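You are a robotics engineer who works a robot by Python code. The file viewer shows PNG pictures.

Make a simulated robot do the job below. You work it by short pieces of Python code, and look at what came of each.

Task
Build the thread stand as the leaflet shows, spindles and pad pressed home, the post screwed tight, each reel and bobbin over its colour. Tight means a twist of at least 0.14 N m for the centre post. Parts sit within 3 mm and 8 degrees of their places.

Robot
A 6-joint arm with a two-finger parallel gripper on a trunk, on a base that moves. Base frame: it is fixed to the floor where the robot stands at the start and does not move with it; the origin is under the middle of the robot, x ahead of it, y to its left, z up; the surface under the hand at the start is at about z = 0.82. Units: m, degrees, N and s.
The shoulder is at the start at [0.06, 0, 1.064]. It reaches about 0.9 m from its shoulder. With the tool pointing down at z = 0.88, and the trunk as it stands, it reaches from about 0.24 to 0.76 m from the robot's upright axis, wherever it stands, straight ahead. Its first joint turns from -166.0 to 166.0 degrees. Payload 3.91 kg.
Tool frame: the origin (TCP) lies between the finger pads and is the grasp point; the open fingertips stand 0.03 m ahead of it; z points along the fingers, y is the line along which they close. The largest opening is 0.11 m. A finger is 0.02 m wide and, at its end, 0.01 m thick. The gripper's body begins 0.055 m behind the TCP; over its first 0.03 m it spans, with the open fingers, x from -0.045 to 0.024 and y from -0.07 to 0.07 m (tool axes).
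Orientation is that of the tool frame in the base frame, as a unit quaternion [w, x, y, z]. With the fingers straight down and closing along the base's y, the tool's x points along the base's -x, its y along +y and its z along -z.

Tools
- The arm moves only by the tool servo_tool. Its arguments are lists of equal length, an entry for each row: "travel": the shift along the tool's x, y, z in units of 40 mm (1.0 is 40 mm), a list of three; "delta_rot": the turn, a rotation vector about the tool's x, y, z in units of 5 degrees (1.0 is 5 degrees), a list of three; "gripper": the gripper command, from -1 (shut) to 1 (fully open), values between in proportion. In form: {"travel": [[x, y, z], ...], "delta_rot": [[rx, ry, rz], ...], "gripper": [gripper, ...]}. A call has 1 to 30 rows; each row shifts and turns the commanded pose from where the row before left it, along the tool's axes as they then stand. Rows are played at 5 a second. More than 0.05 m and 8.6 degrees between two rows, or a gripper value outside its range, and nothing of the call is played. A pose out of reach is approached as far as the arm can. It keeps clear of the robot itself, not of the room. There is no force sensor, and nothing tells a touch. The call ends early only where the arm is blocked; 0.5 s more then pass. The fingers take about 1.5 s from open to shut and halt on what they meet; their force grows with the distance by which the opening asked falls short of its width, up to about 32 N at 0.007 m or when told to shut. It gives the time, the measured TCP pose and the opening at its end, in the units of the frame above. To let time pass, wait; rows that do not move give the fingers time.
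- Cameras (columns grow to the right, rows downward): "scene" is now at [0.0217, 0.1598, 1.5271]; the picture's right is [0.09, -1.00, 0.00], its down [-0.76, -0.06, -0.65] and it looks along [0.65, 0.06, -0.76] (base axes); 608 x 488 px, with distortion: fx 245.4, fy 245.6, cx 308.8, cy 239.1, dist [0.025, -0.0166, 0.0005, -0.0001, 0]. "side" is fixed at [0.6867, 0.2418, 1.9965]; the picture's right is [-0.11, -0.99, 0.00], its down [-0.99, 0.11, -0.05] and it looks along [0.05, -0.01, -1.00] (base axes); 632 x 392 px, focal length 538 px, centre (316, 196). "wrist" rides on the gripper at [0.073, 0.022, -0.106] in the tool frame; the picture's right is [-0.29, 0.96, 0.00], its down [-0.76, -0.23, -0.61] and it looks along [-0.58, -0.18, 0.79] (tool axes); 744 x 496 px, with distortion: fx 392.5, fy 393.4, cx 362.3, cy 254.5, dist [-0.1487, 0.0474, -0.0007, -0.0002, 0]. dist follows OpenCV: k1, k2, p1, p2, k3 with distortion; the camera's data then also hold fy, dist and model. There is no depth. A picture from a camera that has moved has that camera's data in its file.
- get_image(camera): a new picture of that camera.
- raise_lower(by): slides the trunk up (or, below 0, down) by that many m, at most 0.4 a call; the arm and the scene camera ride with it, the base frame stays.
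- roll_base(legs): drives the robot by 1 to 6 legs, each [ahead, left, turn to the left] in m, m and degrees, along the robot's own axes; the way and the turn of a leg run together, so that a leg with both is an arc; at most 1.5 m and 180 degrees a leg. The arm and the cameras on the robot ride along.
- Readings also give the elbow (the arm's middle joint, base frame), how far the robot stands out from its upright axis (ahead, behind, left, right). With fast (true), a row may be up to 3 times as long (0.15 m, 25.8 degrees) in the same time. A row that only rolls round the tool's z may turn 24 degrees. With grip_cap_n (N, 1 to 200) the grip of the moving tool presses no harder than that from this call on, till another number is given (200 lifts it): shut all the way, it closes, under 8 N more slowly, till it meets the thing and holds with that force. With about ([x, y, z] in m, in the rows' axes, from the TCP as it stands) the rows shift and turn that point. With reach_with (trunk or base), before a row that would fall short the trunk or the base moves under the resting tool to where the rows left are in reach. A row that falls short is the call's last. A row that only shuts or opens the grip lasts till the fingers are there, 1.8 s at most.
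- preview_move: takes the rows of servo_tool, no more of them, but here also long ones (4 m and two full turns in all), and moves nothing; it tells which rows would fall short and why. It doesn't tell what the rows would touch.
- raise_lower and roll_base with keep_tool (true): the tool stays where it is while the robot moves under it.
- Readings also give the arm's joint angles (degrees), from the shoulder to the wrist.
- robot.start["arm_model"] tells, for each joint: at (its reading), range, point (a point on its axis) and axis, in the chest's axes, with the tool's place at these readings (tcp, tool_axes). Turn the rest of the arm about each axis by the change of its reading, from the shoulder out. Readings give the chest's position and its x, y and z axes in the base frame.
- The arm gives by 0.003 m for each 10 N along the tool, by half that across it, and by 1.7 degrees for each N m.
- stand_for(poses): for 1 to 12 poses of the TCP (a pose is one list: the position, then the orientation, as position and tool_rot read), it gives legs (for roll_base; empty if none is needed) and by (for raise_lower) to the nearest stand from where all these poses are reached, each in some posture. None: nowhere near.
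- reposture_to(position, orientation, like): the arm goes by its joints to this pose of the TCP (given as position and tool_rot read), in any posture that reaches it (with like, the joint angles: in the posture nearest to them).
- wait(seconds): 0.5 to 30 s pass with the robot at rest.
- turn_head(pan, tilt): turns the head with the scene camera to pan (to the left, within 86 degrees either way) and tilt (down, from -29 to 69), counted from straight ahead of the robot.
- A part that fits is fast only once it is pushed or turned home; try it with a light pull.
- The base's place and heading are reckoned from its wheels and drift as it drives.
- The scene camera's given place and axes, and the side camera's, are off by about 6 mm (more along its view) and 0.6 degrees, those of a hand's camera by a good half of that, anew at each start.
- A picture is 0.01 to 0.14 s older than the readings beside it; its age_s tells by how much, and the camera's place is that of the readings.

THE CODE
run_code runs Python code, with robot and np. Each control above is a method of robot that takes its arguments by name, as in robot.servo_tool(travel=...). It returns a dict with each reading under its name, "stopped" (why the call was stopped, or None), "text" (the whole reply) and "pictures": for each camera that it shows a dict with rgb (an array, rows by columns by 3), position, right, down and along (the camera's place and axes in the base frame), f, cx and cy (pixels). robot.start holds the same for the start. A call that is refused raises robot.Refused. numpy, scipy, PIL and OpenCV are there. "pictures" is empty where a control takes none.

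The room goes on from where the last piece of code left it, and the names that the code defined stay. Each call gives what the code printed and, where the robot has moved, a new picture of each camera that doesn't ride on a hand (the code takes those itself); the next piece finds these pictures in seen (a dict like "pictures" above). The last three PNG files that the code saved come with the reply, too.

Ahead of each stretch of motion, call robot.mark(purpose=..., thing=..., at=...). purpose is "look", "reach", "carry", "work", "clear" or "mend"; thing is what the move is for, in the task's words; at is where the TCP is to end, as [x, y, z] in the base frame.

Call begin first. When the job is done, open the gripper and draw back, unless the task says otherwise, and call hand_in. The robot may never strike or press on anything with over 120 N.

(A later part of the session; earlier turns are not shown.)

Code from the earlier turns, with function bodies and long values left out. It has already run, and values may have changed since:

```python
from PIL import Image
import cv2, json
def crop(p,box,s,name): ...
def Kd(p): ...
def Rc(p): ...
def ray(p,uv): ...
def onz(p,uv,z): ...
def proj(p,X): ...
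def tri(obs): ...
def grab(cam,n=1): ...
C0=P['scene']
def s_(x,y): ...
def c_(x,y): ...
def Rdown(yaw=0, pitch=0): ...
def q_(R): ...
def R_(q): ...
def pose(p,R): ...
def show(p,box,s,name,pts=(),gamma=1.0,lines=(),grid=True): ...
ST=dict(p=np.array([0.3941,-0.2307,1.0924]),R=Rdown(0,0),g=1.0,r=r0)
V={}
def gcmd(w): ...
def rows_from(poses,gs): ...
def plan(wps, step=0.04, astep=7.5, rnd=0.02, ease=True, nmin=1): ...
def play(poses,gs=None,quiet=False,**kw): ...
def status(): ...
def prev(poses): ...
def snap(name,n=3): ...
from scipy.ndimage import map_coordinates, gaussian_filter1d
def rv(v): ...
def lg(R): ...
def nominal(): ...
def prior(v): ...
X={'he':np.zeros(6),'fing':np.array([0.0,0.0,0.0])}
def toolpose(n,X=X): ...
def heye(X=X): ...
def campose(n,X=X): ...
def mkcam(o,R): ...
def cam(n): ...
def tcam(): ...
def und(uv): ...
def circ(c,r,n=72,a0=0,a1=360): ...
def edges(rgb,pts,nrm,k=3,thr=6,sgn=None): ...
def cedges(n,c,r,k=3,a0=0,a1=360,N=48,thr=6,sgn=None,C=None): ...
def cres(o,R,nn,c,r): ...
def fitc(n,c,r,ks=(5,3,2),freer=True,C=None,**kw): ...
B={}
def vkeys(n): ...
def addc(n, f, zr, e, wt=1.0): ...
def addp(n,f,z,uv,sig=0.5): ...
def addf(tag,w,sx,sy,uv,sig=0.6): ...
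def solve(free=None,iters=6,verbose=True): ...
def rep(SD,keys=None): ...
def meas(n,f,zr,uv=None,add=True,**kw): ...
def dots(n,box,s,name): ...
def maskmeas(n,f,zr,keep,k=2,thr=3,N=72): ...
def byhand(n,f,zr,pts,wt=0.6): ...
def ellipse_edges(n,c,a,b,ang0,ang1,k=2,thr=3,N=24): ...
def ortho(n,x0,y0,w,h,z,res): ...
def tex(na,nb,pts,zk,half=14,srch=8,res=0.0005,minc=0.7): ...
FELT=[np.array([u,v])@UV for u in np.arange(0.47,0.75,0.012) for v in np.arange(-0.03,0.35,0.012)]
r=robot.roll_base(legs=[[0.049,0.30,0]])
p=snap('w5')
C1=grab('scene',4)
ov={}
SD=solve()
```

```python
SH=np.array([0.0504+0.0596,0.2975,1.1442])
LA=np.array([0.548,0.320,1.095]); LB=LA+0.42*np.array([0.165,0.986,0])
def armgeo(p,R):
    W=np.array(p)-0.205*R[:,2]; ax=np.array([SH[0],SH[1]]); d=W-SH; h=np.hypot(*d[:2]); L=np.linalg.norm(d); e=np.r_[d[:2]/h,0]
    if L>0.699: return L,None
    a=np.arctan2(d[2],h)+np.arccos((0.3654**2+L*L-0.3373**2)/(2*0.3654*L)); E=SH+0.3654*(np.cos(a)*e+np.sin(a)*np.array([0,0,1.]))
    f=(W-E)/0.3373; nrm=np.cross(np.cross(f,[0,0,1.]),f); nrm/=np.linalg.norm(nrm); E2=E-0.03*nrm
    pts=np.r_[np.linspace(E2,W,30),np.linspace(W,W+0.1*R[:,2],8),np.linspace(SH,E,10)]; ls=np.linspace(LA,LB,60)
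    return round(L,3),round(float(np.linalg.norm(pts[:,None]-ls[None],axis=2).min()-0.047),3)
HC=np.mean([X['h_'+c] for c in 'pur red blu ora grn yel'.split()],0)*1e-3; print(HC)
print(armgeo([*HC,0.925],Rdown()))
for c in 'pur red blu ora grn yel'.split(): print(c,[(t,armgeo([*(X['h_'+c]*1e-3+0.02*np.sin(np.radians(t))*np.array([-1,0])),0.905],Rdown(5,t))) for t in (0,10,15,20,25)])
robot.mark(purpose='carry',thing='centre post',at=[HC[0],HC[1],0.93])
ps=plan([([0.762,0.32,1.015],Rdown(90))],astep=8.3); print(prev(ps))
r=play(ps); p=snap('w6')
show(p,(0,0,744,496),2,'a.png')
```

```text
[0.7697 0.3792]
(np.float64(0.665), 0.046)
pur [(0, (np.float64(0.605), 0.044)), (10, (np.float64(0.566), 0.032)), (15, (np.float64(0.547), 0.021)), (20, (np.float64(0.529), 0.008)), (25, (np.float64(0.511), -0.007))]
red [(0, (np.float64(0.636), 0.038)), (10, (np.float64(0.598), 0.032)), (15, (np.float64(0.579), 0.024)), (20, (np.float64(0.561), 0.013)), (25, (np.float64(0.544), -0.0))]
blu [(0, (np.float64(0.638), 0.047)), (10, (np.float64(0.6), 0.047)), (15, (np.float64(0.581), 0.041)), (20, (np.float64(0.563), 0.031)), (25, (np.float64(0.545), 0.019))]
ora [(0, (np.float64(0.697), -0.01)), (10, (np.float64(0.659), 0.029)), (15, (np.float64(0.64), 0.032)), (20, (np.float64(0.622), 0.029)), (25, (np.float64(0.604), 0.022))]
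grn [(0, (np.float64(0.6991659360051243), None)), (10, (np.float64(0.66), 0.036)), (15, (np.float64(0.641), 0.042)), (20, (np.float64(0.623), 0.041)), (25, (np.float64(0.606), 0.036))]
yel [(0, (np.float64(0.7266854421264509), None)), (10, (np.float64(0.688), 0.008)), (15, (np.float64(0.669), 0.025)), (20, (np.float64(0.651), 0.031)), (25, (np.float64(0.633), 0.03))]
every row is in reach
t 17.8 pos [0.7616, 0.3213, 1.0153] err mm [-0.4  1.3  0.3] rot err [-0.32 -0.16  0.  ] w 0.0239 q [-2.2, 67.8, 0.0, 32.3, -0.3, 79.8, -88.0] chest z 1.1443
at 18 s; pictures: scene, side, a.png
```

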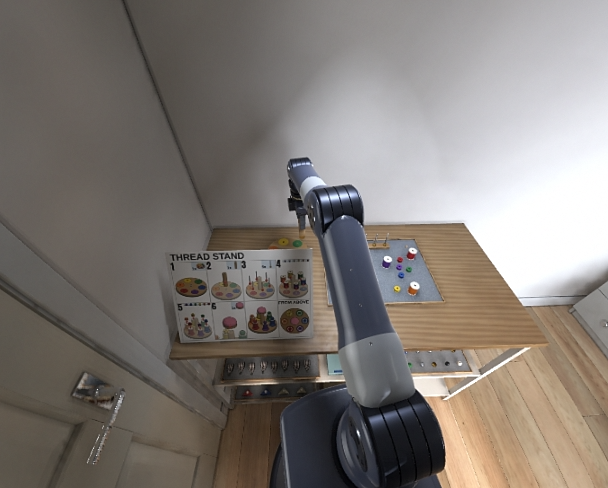

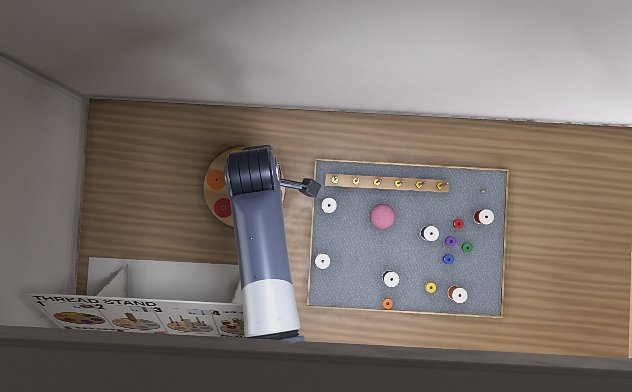

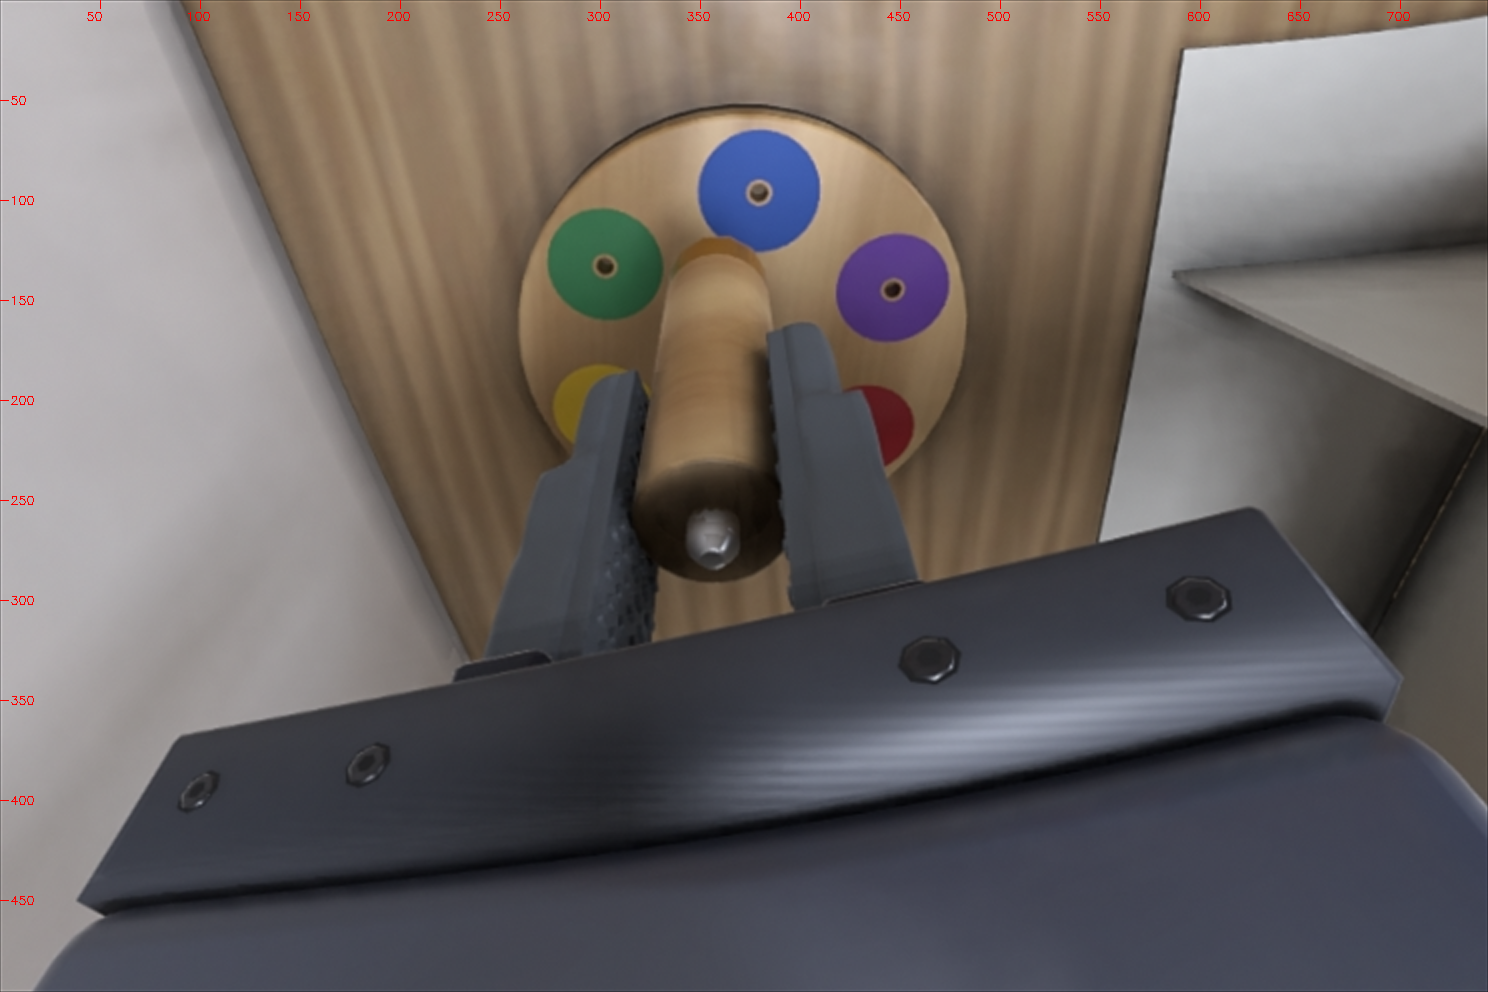

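```python
COLS='pur red blu ora grn yel'.split()
HUE=dict(pur=135,red=177,blu=112,ora=12,grn=72,yel=25)
def samp(rgb,pts): return np.stack([map_coordinates(rgb[...,c].astype(float),[pts[:,1],pts[:,0]],order=1,mode='nearest') for c in range(3)],-1)
def hsv(c): return cv2.cvtColor(np.clip(c,0,255).astype(np.uint8)[None],cv2.COLOR_RGB2HSV)[0].astype(float)
def patch_edges(n,col,k,C=None,N=90):
    C=C or cam(n); z,r=X['zr_patch']*1e-3; c=np.r_[X['h_'+col]*1e-3,z]
    if ((c-C['position'])@Rc(C))[2]<0.03: return np.zeros((0,2))
    a=proj(C,circ(c,r,N)); b=proj(C,circ(c,r*1.02,N)); t=proj(C,circ(c,r,N,.5,360.5))-a
    nr=np.c_[t[:,1],-t[:,0]]; nr/=np.linalg.norm(nr,axis=1)[:,None]; nr*=np.sign(((b-a)*nr).sum(1))[:,None]
    e,ok=edges(V[n]['rgb'],a,nr,k,3)
    i=hsv(samp(V[n]['rgb'],e-2.5*nr)); o=hsv(samp(V[n]['rgb'],e+2.5*nr))
    dh=np.abs((i[:,0]-HUE[col]+90)%180-90)
    ok&=(dh<(6 if col in('ora','yel') else 12))&(i[:,1]>(165 if col in('ora','yel') else 90))&(np.abs(o[:,0]-16)<7)&(o[:,1]>45)&(o[:,1]<160)
    return e[ok]
def patches(n,ks=(6,3,1.5),free=None,cols=COLS,verbose=True):
    vkeys(n)
    for k in ks:
        ov[n]=[];cnt={}
        for col in cols:
            e=patch_edges(n,col,k); B.pop(f'{n}|h_{col}|zr_patch',None)
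            if len(e)>=8: addc(n,'h_'+col,'zr_patch',e); ov[n].append(e); cnt[col]=len(e)
        SD=solve(free or ['v:'+n],verbose=False)
    if verbose: print(n,cnt,'rms px',{c:round(float(np.sqrt(np.mean(B[f'{n}|h_{c}|zr_patch'][1](X)**2))*0.25/np.sqrt(min(1,10/cnt[c]))),2) for c in cnt},'dev',np.round(X['v:'+n],2))
    return SD
X['hex']=np.array([*HC*1e3,61.,8.3]); ORD=dict(yel=0,ora=1,red=2,pur=3,blu=4,grn=5)
for c in COLS:
    B['hex'+c]=(['hex','h_'+c],lambda X,c=c:(X['h_'+c]-X['hex'][:2]-X['hex'][2]*np.array([np.cos(np.radians(X['hex'][3]+60*ORD[c])),np.sin(np.radians(X['hex'][3]+60*ORD[c]))]))/0.05)
patches('w6',free=['v:w6','hex','zr_patch']+['h_'+c for c in COLS])
del B['pz']
SD=solve(); rep(SD,['he','fing','hex','zr_patch','z_floor','v:w5','v:w6'])
dots('w6',(240,30,500,300),4,'a.png')
T=tcam()
# held post: silhouette + foot in the tool frame
def cyl_lines(C,a,b,r,n=20):
    a,b=np.array(a,float),np.array(b,float); d=(b-a)/np.linalg.norm(b-a); w=C['position']-a; w-=d*(w@d); D=np.linalg.norm(w); w/=D; s=np.cross(d,w); c=r/D
    return [proj(C,np.linspace(a,b,n)+r*(c*w+sg*np.sqrt(1-c*c)*s)) for sg in(1,-1)]
L=cyl_lines(T,[0,0,-0.0105],[0,0,0.089],0.0123)+[proj(T,circ([0,0,0.089],0.0123)),proj(T,circ([0,0,-0.0105],0.0123))]
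show(V['w4'],(290,100,430,300),6,'b.png',lines=L)
```

```text
w6 {'pur': 90, 'red': 39, 'blu': 83, 'grn': 90, 'yel': 36} rms px {'pur': 0.1, 'red': 0.08, 'blu': 0.27, 'grn': 0.11, 'yel': 0.11} dev [-0.81  0.17 -0.51  0.03  0.15  0.02]
cost 702.8 worst [(8.3, 'w5|s2|zr_col'), (7.1, 'w4|s3|zr_col'), (5.6, 'w5|s4|zr_col'), (5.4, 'w1|s5|zr_col'), (5.3, 'w1|s3|zr_col'), (5.1, 'w5|s5|zr_col')]
he [-1.91  1.72  1.86 -0.09 -0.01  0.17] +- [0.32 0.21 0.71 0.05 0.06 0.08]
fing [-0.36  0.76  0.02] +- [0.1  0.16 0.49]
hex [772.06 382.19  62.25   8.21] +- [0.72 1.34 0.47 0.11]
zr_patch [838.1   21.41] +- [2.45 0.16]
z_floor [826.02] +- [0.98]
v:w5 [ 0.21 -0.04  0.38  0.02 -0.03 -0.03] +- [0.46 0.45 0.36 0.06 0.07 0.07]
v:w6 [-0.2   0.05 -0.29  0.02  0.08  0.01] +- [0.46 0.45 0.41 0.08 0.08 0.07]
at 18 s; pictures: a.png, b.png
```

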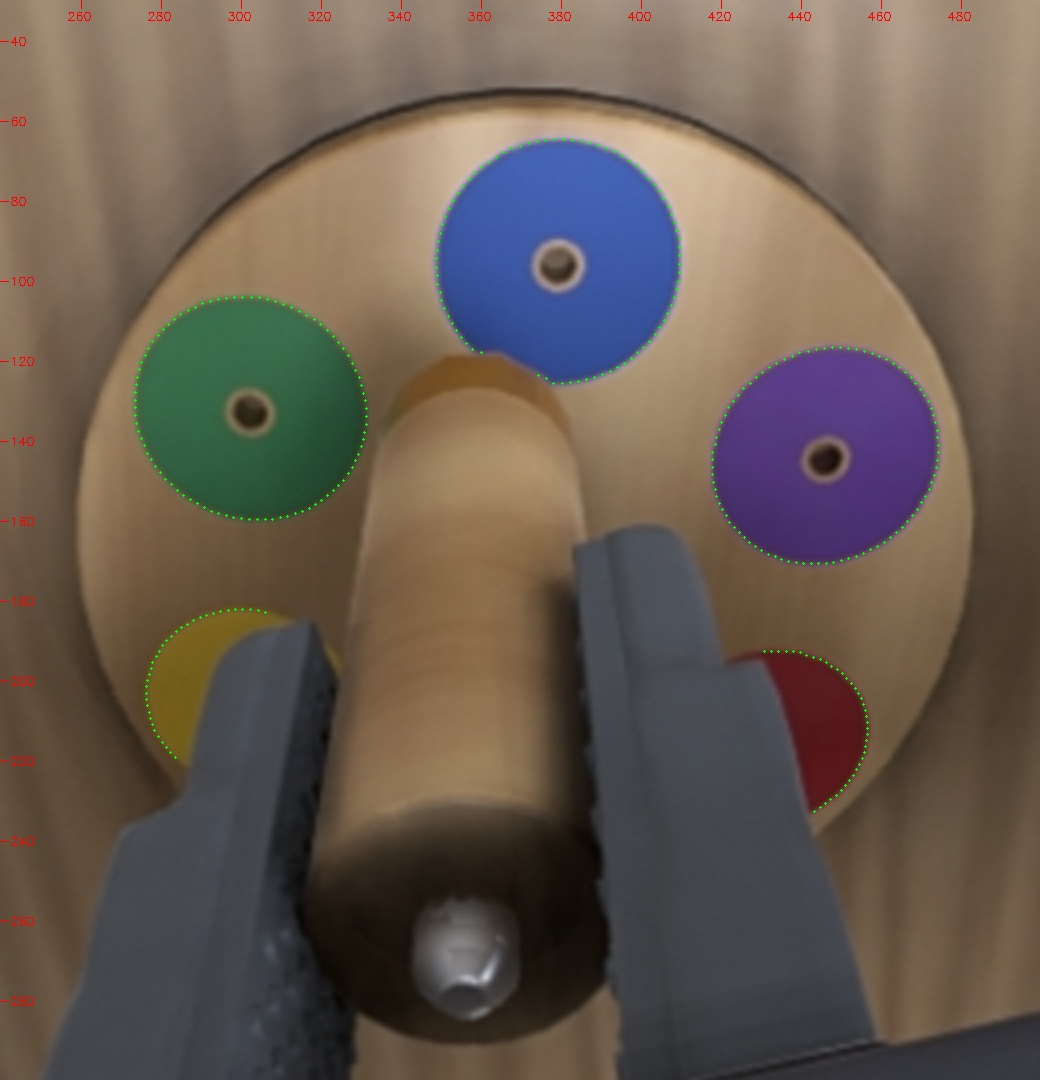

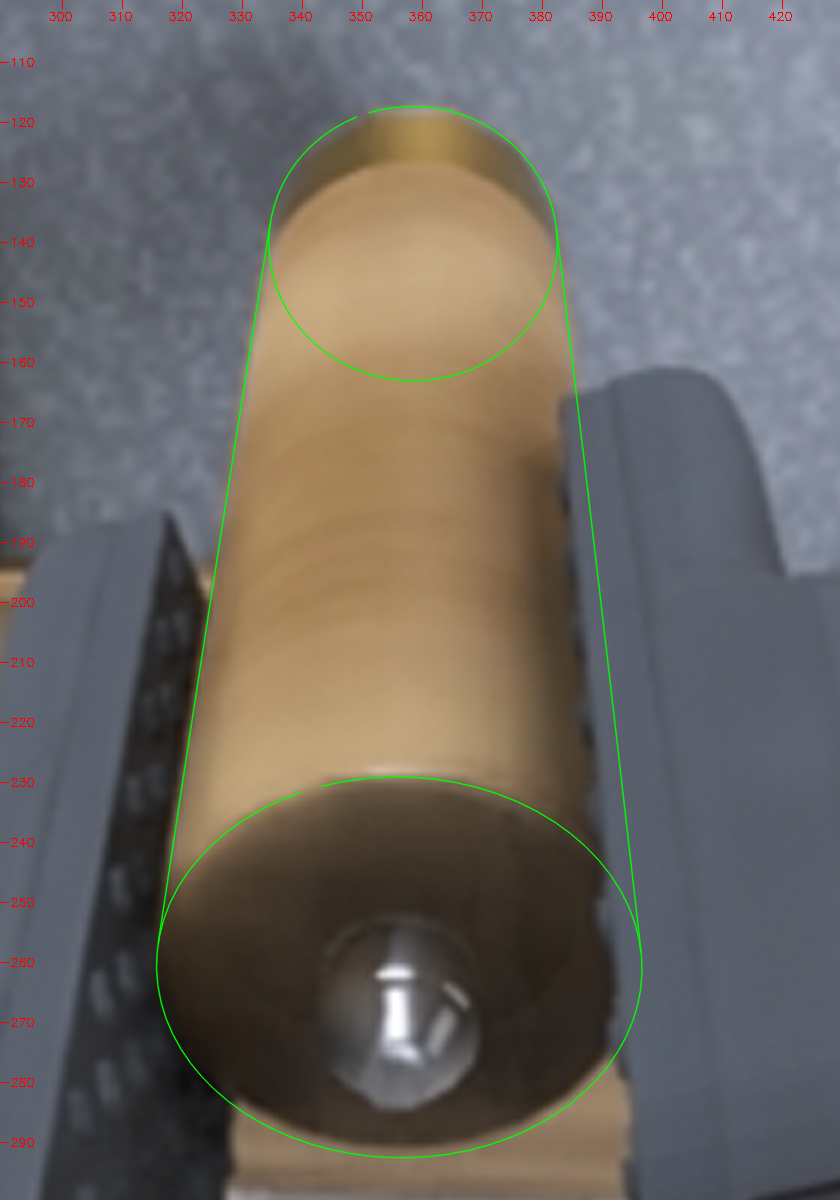

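```python
robot.mark(purpose='carry',thing='centre post',at=[0.772,0.382,0.93])
ps=plan([([0.772,0.3815,0.98],Rdown(150)),([0.772,0.3815,0.951],Rdown(168))],astep=8.3,step=0.03); print(prev(ps))
r=play(ps); p=snap('w7'); print(r['text'])
patches('w7',free=['v:w7','hex','zr_patch']+['h_'+c for c in COLS])
SD=solve(); rep(SD,['he','fing','hex','zr_patch','z_floor','v:w5','v:w6','v:w7'])
def where(n,off):
    tp,tR=toolpose(n); return tp+tR@np.array(off)
print('foot',where('w7',[0,0,0.089])*1e3,'tilt',np.degrees(lg(toolpose('w7')[1]@ST['R'].T)))
dots('w7',(0,0,744,496),2,'a.png')
show(V['w5'],(595,85,635,120),20,'b.png',lines=[proj(cam('w5'),circ(np.r_[X['hex'][:2],X['zr_patch'][0]+h]*1e-3,0.004)) for h in (0,10)])
```

```text
every row is in reach
t 20.5 pos [0.7718, 0.3815, 0.9504] err mm [-0.2  0.  -0.6] rot err [-0.1   0.13  0.18] w 0.0239 q [-7.4, 75.8, 0.0, 27.2, -0.1, 76.9, -161.1] chest z 1.1443
t: 20.5
position: [0.7718, 0.3815, 0.9504]
tool_rot: [0.001, 0.995, -0.103, -0.001]
width: 0.0239
joint angles: [-7.4, 75.8, 0.0, 27.2, -0.1, 76.9, -161.1]
elbow: [0.4494, 0.3411, 1.2643]
joints allow a turn about the tool's z of: [330.0, -10.0]
trunk travel left (down, up): [-0.584, 0.006]
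robot x, y, heading: [0.049, 0.2974, -0.2]
stands out: [0.815, 0.296, 0.296, 0.296]
chest position: [0.05, 0.2984, 1.1443]
chest axes: [[1.0, -0.004, -0.0015], [0.004, 1.0, -0.0007], [0.0015, 0.0007, 1.0]]
head pan, tilt: [-12.0, 45.0]
w7 {'pur': 34, 'red': 10, 'blu': 90, 'ora': 90, 'grn': 53, 'yel': 61} rms px {'pur': 0.12, 'red': 0.36, 'blu': 0.11, 'ora': 0.12, 'grn': 0.12, 'yel': 0.2} dev [ 1.02  1.03 -0.03  0.01  0.06 -0.  ]
cost 736.4 worst [(8.3, 'w5|s2|zr_col'), (7.1, 'w4|s3|zr_col'), (5.6, 'w5|s4|zr_col'), (5.4, 'w1|s5|zr_col'), (5.3, 'w1|s3|zr_col'), (5.1, 'w5|s5|zr_col')]
he [-1.78  1.72  1.73 -0.1  -0.02  0.17] +- [0.29 0.2  0.67 0.05 0.06 0.08]
fing [-0.35  0.8   0.02] +- [0.09 0.15 0.49]
hex [771.49 381.07  61.87   8.2 ] +- [0.35 0.49 0.2  0.1 ]
zr_patch [839.81  21.31] +- [1.05 0.07]
z_floor [826.02] +- [0.96]
v:w5 [ 0.32 -0.04  0.19  0.   -0.01 -0.03] +- [0.43 0.42 0.32 0.06 0.07 0.06]
v:w6 [-0.45 -0.21 -0.31 -0.    0.11  0.01] +- [0.36 0.35 0.33 0.08 0.08 0.06]
v:w7 [ 0.12  0.25  0.27 -0.    0.08 -0.01] +- [0.43 0.41 0.36 0.08 0.08 0.06]
foot [771.1472 380.7508 861.8131] tilt [-0.1449  0.1392  0.1956]
at 20 s; pictures: scene, side, a.png, b.png
```

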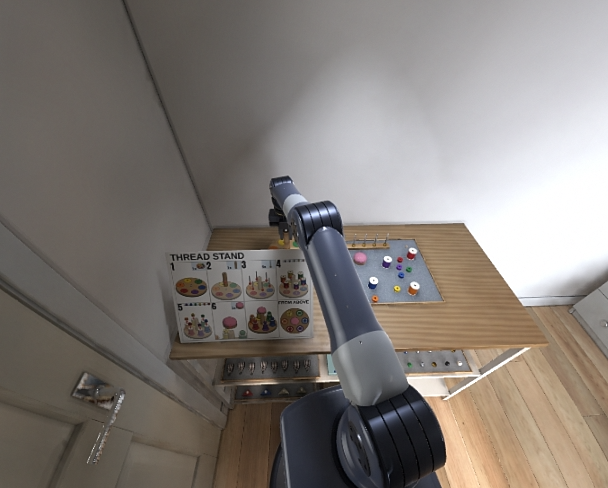

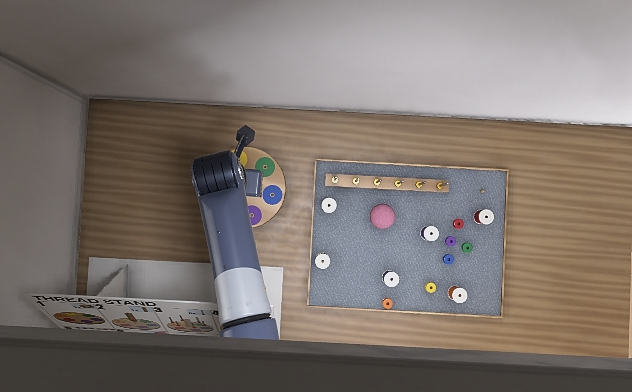

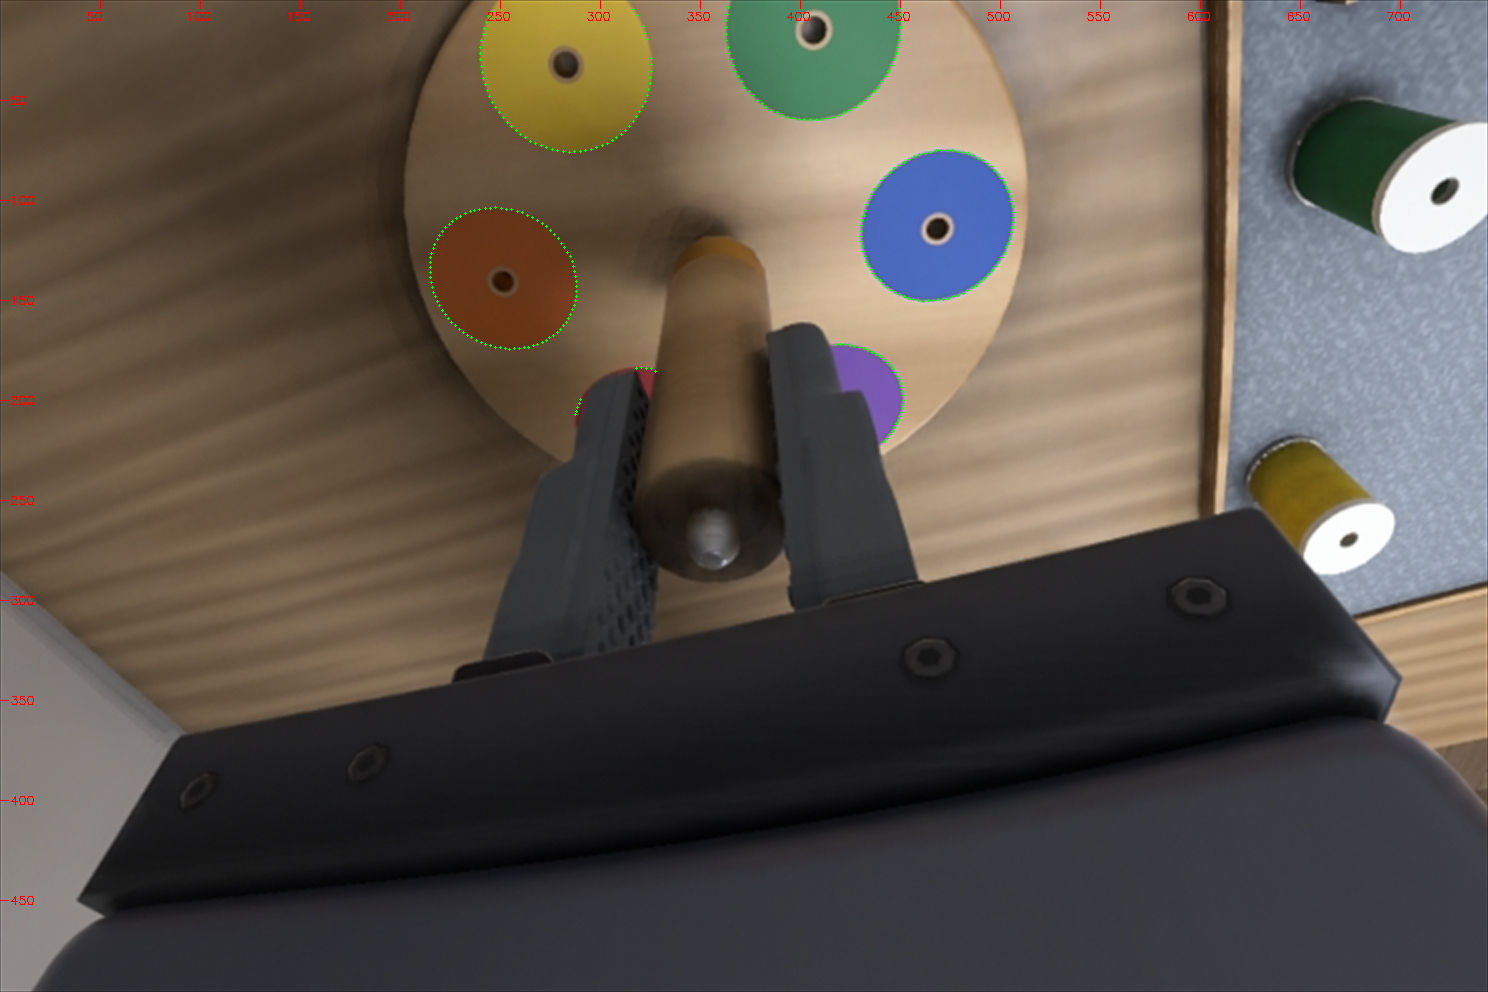

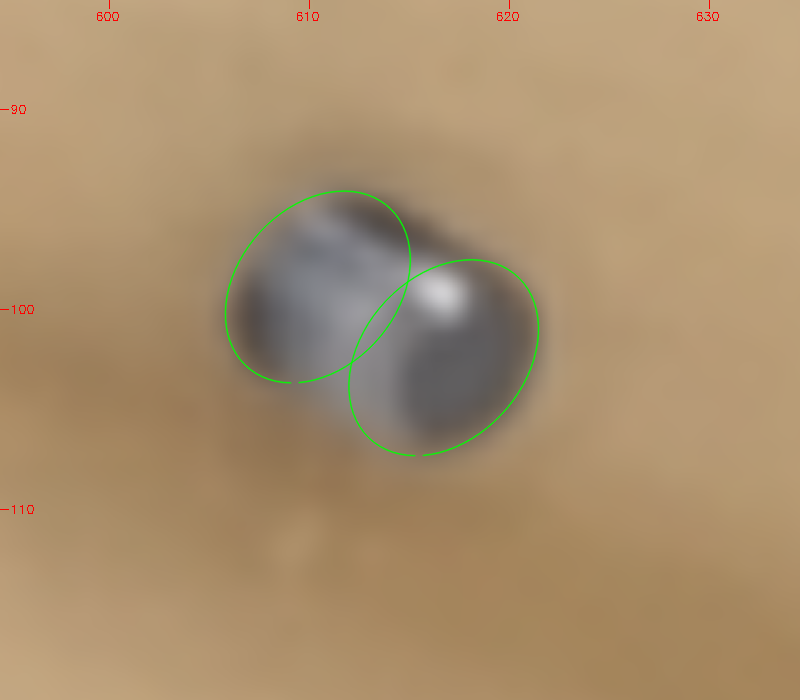

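```python
robot.mark(purpose='carry',thing='centre post',at=[0.772,0.382,0.935])
r=play(plan([([0.7723,0.3818,0.935],Rdown(168))],step=0.006))
p=snap('w8'); patches('w8')
print('foot',where('w8',[0,0,0.089])*1e3,'tilt',np.degrees(lg(toolpose('w8')[1]@ST['R'].T)),X['hex'],X['zr_patch'])
T=tcam();L=cyl_lines(T,[0,0,-0.0105],[0,0,0.089],0.0123)+[proj(T,circ([0,0,0.089],0.0123)),proj(T,circ([0,0,-0.0105],0.0123))]
a=show(V['w7'],(290,90,430,300),5,None,lines=L,gamma=0.7);b=show(V['w8'],(290,90,430,300),5,None,lines=L,gamma=0.7);Image.fromarray(np.hstack([a,b])).save('a.png')
```

```text
t 21.6 pos [0.7709, 0.3815, 0.9332] err mm [-1.4 -0.3 -1.8] rot err [-0.13 -0.1   0.18] w 0.0239 q [-7.4, 77.3, 0.0, 27.1, 0.0, 75.5, -161.0] chest z 1.1443
w8 {'pur': 36, 'blu': 90, 'ora': 90, 'grn': 53, 'yel': 61} rms px {'pur': 0.12, 'blu': 0.11, 'ora': 0.12, 'grn': 0.12, 'yel': 0.22} dev [ 0.67  0.54  0.68 -0.    0.16 -0.07]
foot [771.3539 381.0306 845.1252] tilt [-0.0885  0.1058  0.1163] [771.4903 381.0688  61.8736   8.2008] [839.8108  21.3146]
at 22 s; pictures: scene, side, a.png
```

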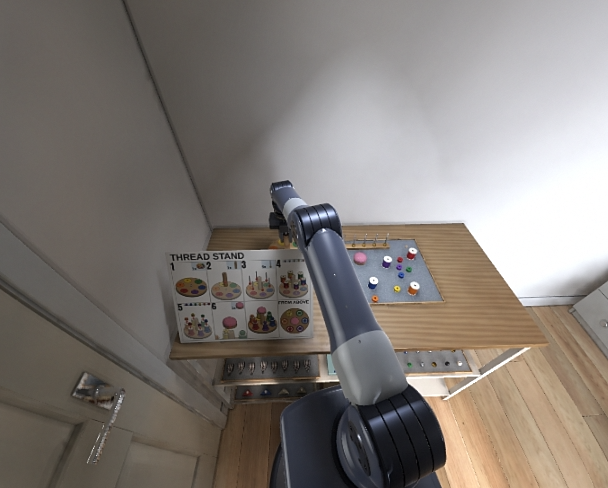

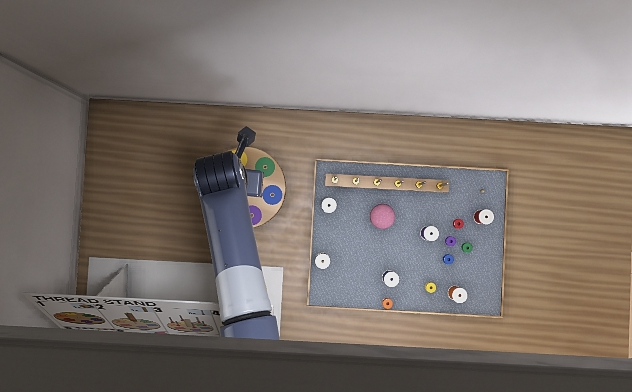

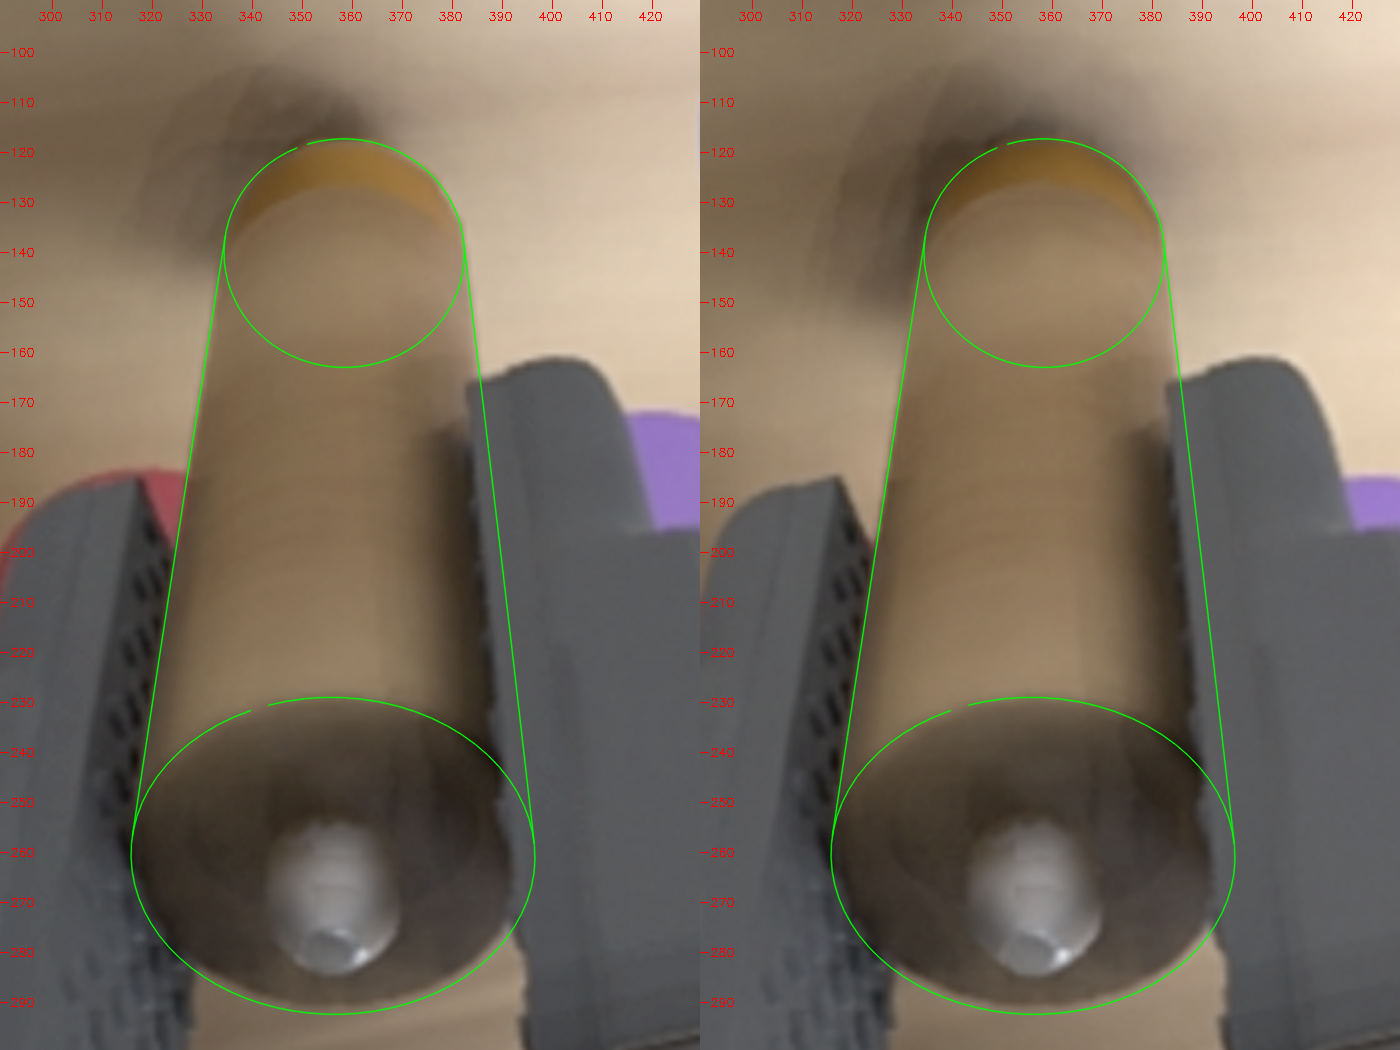

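```python
_rf=rows_from
def rows_from(poses,gs):
    d=_rf(poses,gs); d['travel']=np.round(d['travel'],7).tolist(); d['delta_rot']=np.round(d['delta_rot'],7).tolist(); return d
CX=np.array([0.7723,0.3818]); YAW=168.
def roll(y0,y1,z,st=23.5):
    n=int(np.ceil(abs(y1-y0)/st)); return [(np.r_[CX,z],Rdown(y)) for y in np.linspace(y0,y1,n+1)[1:]]
robot.mark(purpose='work',thing='centre post',at=[0.772,0.382,0.93])
r=play([(np.r_[CX,0.933],Rdown(168)),(np.r_[CX,0.931],Rdown(168))]+roll(168,78,0.931,18),grip_cap_n=18)
def postcheck(n):
    p=snap(n); patches(n)
    tp,tR=toolpose(n)
    print('tcp',tp*1e3,'cmd',ST['p']*1e3,'foot',where(n,[0,0,0.089])*1e3,'rot',np.degrees(lg(tR@ST['R'].T)),'read',np.degrees(lg(V[n]['pR']@ST['R'].T)))
    T=tcam();L=cyl_lines(T,[0,0,-0.0105],[0,0,0.089],0.0123)+[proj(T,circ([0,0,0.089],0.0123)),proj(T,circ([0,0,-0.0105],0.0123))]
    a=show(V[n],(290,90,430,300),4,None,lines=L,gamma=0.7); b=dots(n,(170,0,560,280),3,None); Image.fromarray(np.hstack([a,b])).save('a.png')
postcheck('w9')
```

```text
t 23.5 pos [0.771, 0.3815, 0.9328] err mm [-1.3 -0.3  1.8] rot err [-0.23  0.11  0.07] w 0.0243 q [-7.4, 77.6, 0.0, 26.7, -0.2, 75.8, -70.8] chest z 1.1443
w9 {'pur': 90, 'red': 82, 'blu': 48, 'grn': 90, 'yel': 60} rms px {'pur': 0.1, 'red': 0.13, 'blu': 0.13, 'grn': 0.12, 'yel': 0.19} dev [ 0.89 -0.5   0.76  0.05  0.03  0.09]
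tcp [771.6347 381.1642 933.7764] cmd [772.3 381.8 931. ] foot [771.4342 380.8404 844.7772] rot [-0.2083  0.1294  0.1539] read [-0.2603  0.0997  0.0605]
at 23 s; pictures: scene, side, a.png
```

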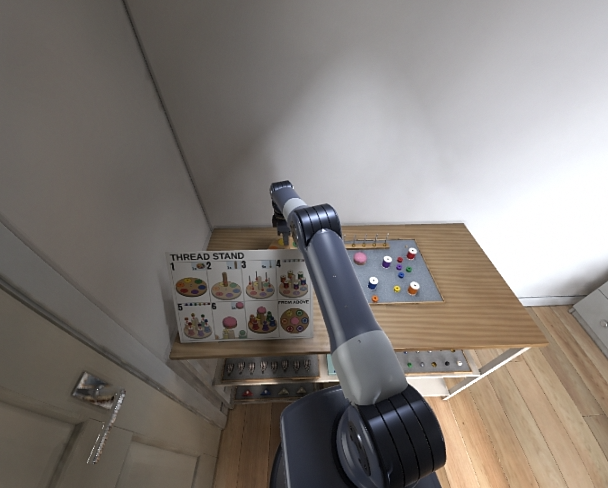

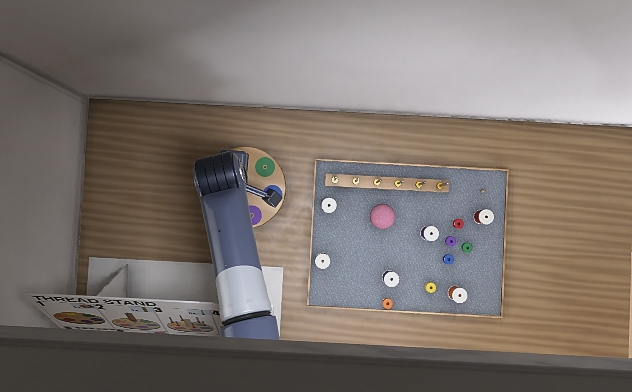

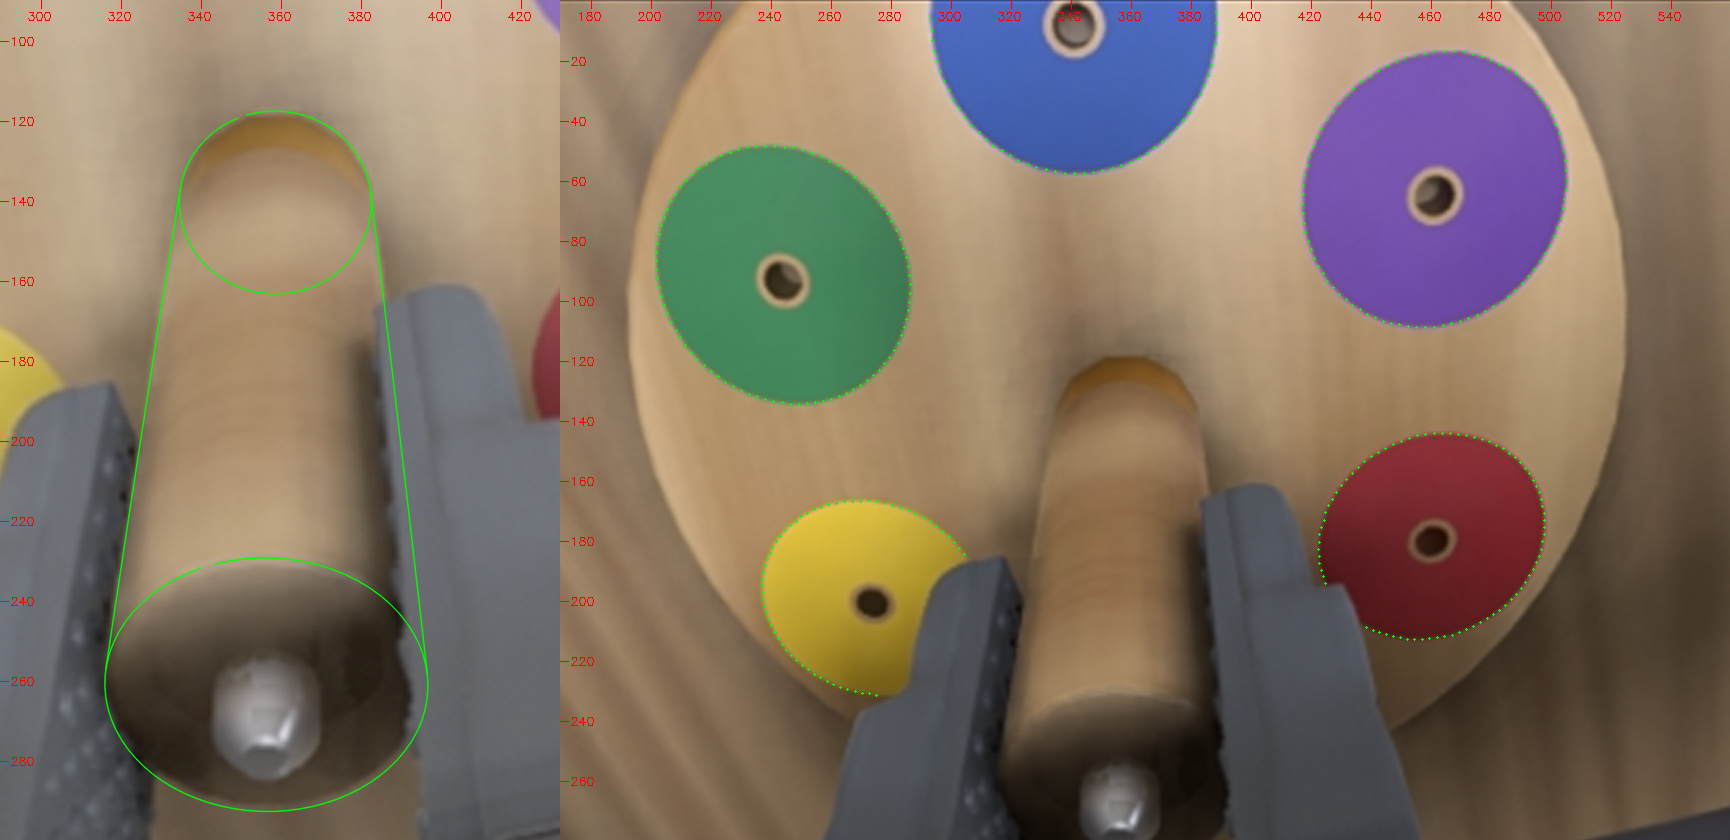

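```python
r=play(roll(78,-158,0.931))
postcheck('w10')
```

```text
t 26.0 pos [0.7712, 0.381, 0.9324] err mm [-1.1 -0.8  1.4] rot err [-0.22 -0.04  0.37] w 0.0243 q [-7.4, 77.6, 0.0, 26.9, -0.1, 75.5, 164.9] chest z 1.1443
w10 {'red': 70, 'blu': 70, 'ora': 90, 'grn': 90, 'yel': 42} rms px {'red': 0.11, 'blu': 0.11, 'ora': 0.12, 'grn': 0.12, 'yel': 0.17} dev [-0.05 -0.16  0.61 -0.02  0.17 -0.04]
tcp [771.5175 381.1957 932.8079] cmd [772.3 381.8 931. ] foot [771.3059 380.8197 843.8089] rot [-0.2417  0.1369  0.3079] read [-0.2208 -0.0291  0.3472]
at 26 s; pictures: scene, side, a.png
```

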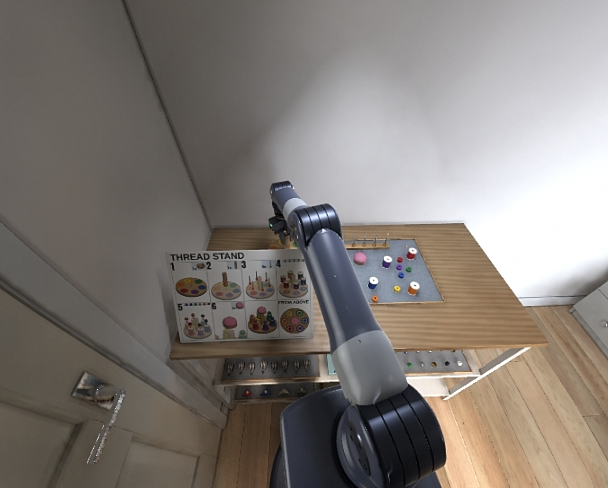

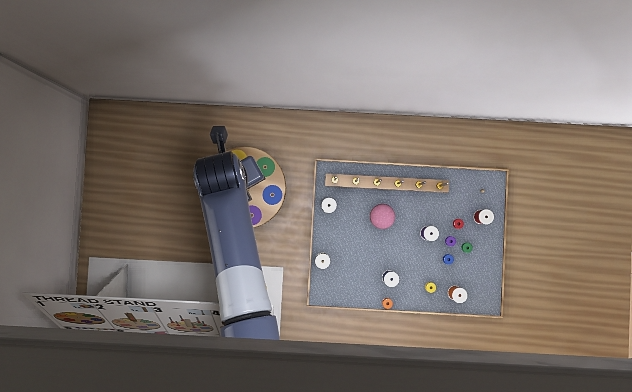

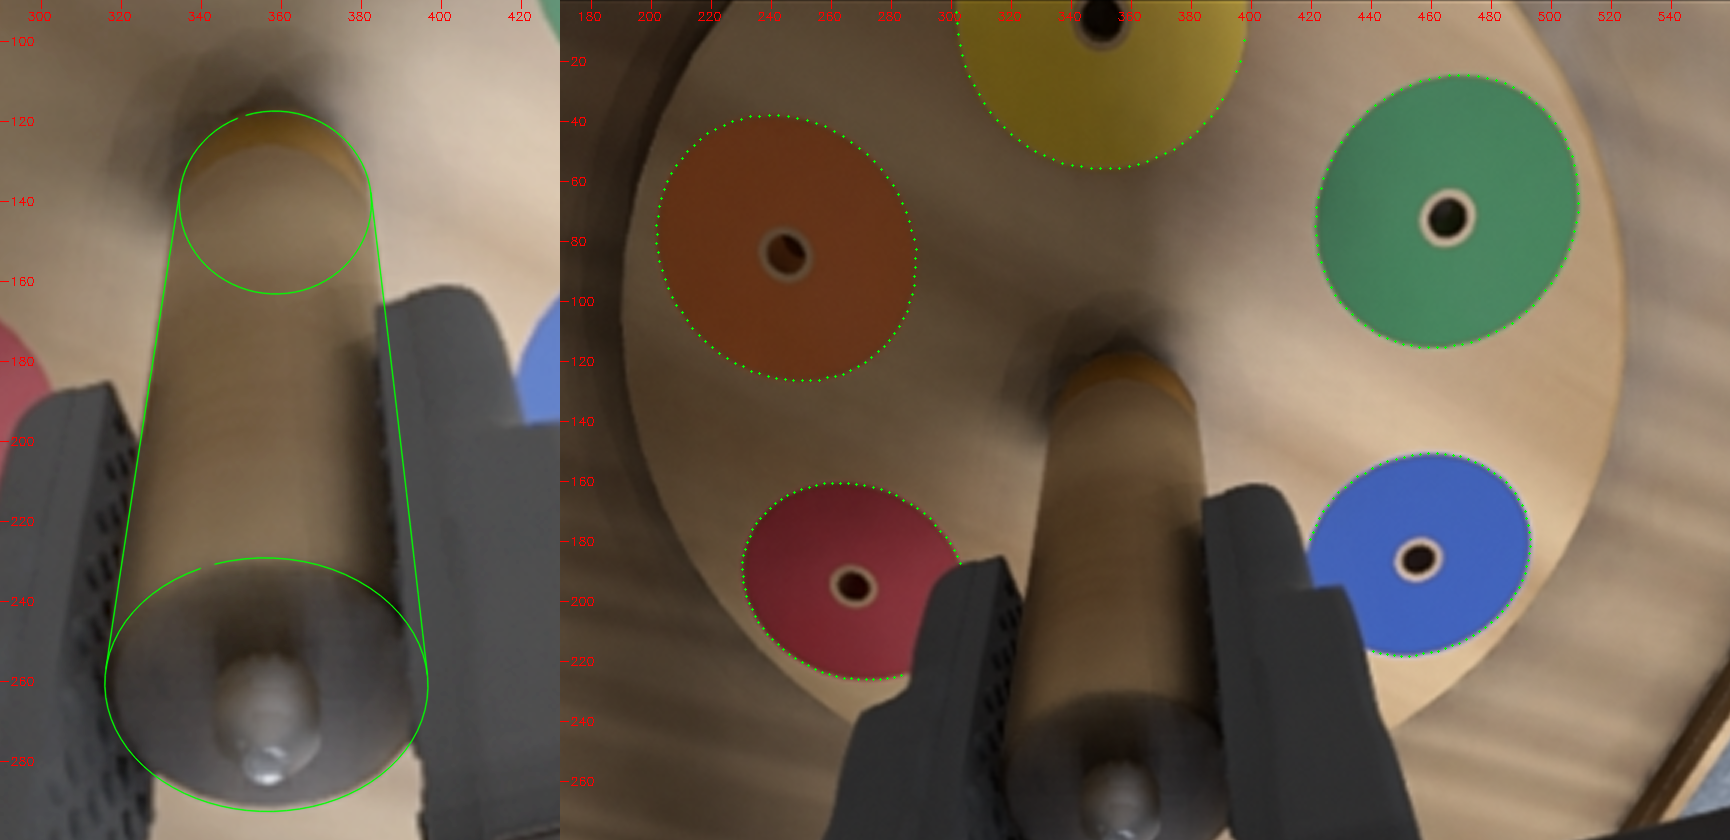

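```python
def regrip(zn):
    ps=[(np.r_[CX,zn],ST['R'])]*2+roll(-158,168,zn); gs=[-1]+[gcmd(0.036)]*(len(ps)-1)
    ps.append(ps[-1]); gs.append(-1)
    return ps,gs
def stroke(zn,press=0.0035,y1=-158):
    ps,gs=regrip(zn); q=[(np.r_[CX,zn-press],Rdown(168))]+roll(168,y1,zn-press)
    play(ps[:-1],gs[:-1],quiet=True); return play(ps[-1:]+q,-1)
robot.mark(purpose='work',thing='centre post',at=[0.772,0.382,0.93])
r=stroke(0.9336)
postcheck('w11')
```

```text
t 34.1 pos [0.7709, 0.3822, 0.9309] err mm [-1.4  0.4  0.8] rot err [-0.11 -0.02  0.49] w 0.024 q [-7.4, 77.7, 0.0, 26.7, -0.1, 75.7, 164.8] chest z 1.1443
w11 {'red': 71, 'blu': 70, 'ora': 90, 'grn': 90, 'yel': 42} rms px {'red': 0.14, 'blu': 0.12, 'ora': 0.14, 'grn': 0.11, 'yel': 0.17} dev [ 0.2  -0.76  1.14 -0.07  0.16  0.03]
tcp [771.7396 381.2337 932.4016] cmd [772.3 381.8 930.1] foot [771.4851 380.873  843.4027] rot [-0.2315  0.1648  0.486 ] read [-0.1632 -0.      0.4541]
at 34 s; pictures: scene, side, a.png
```

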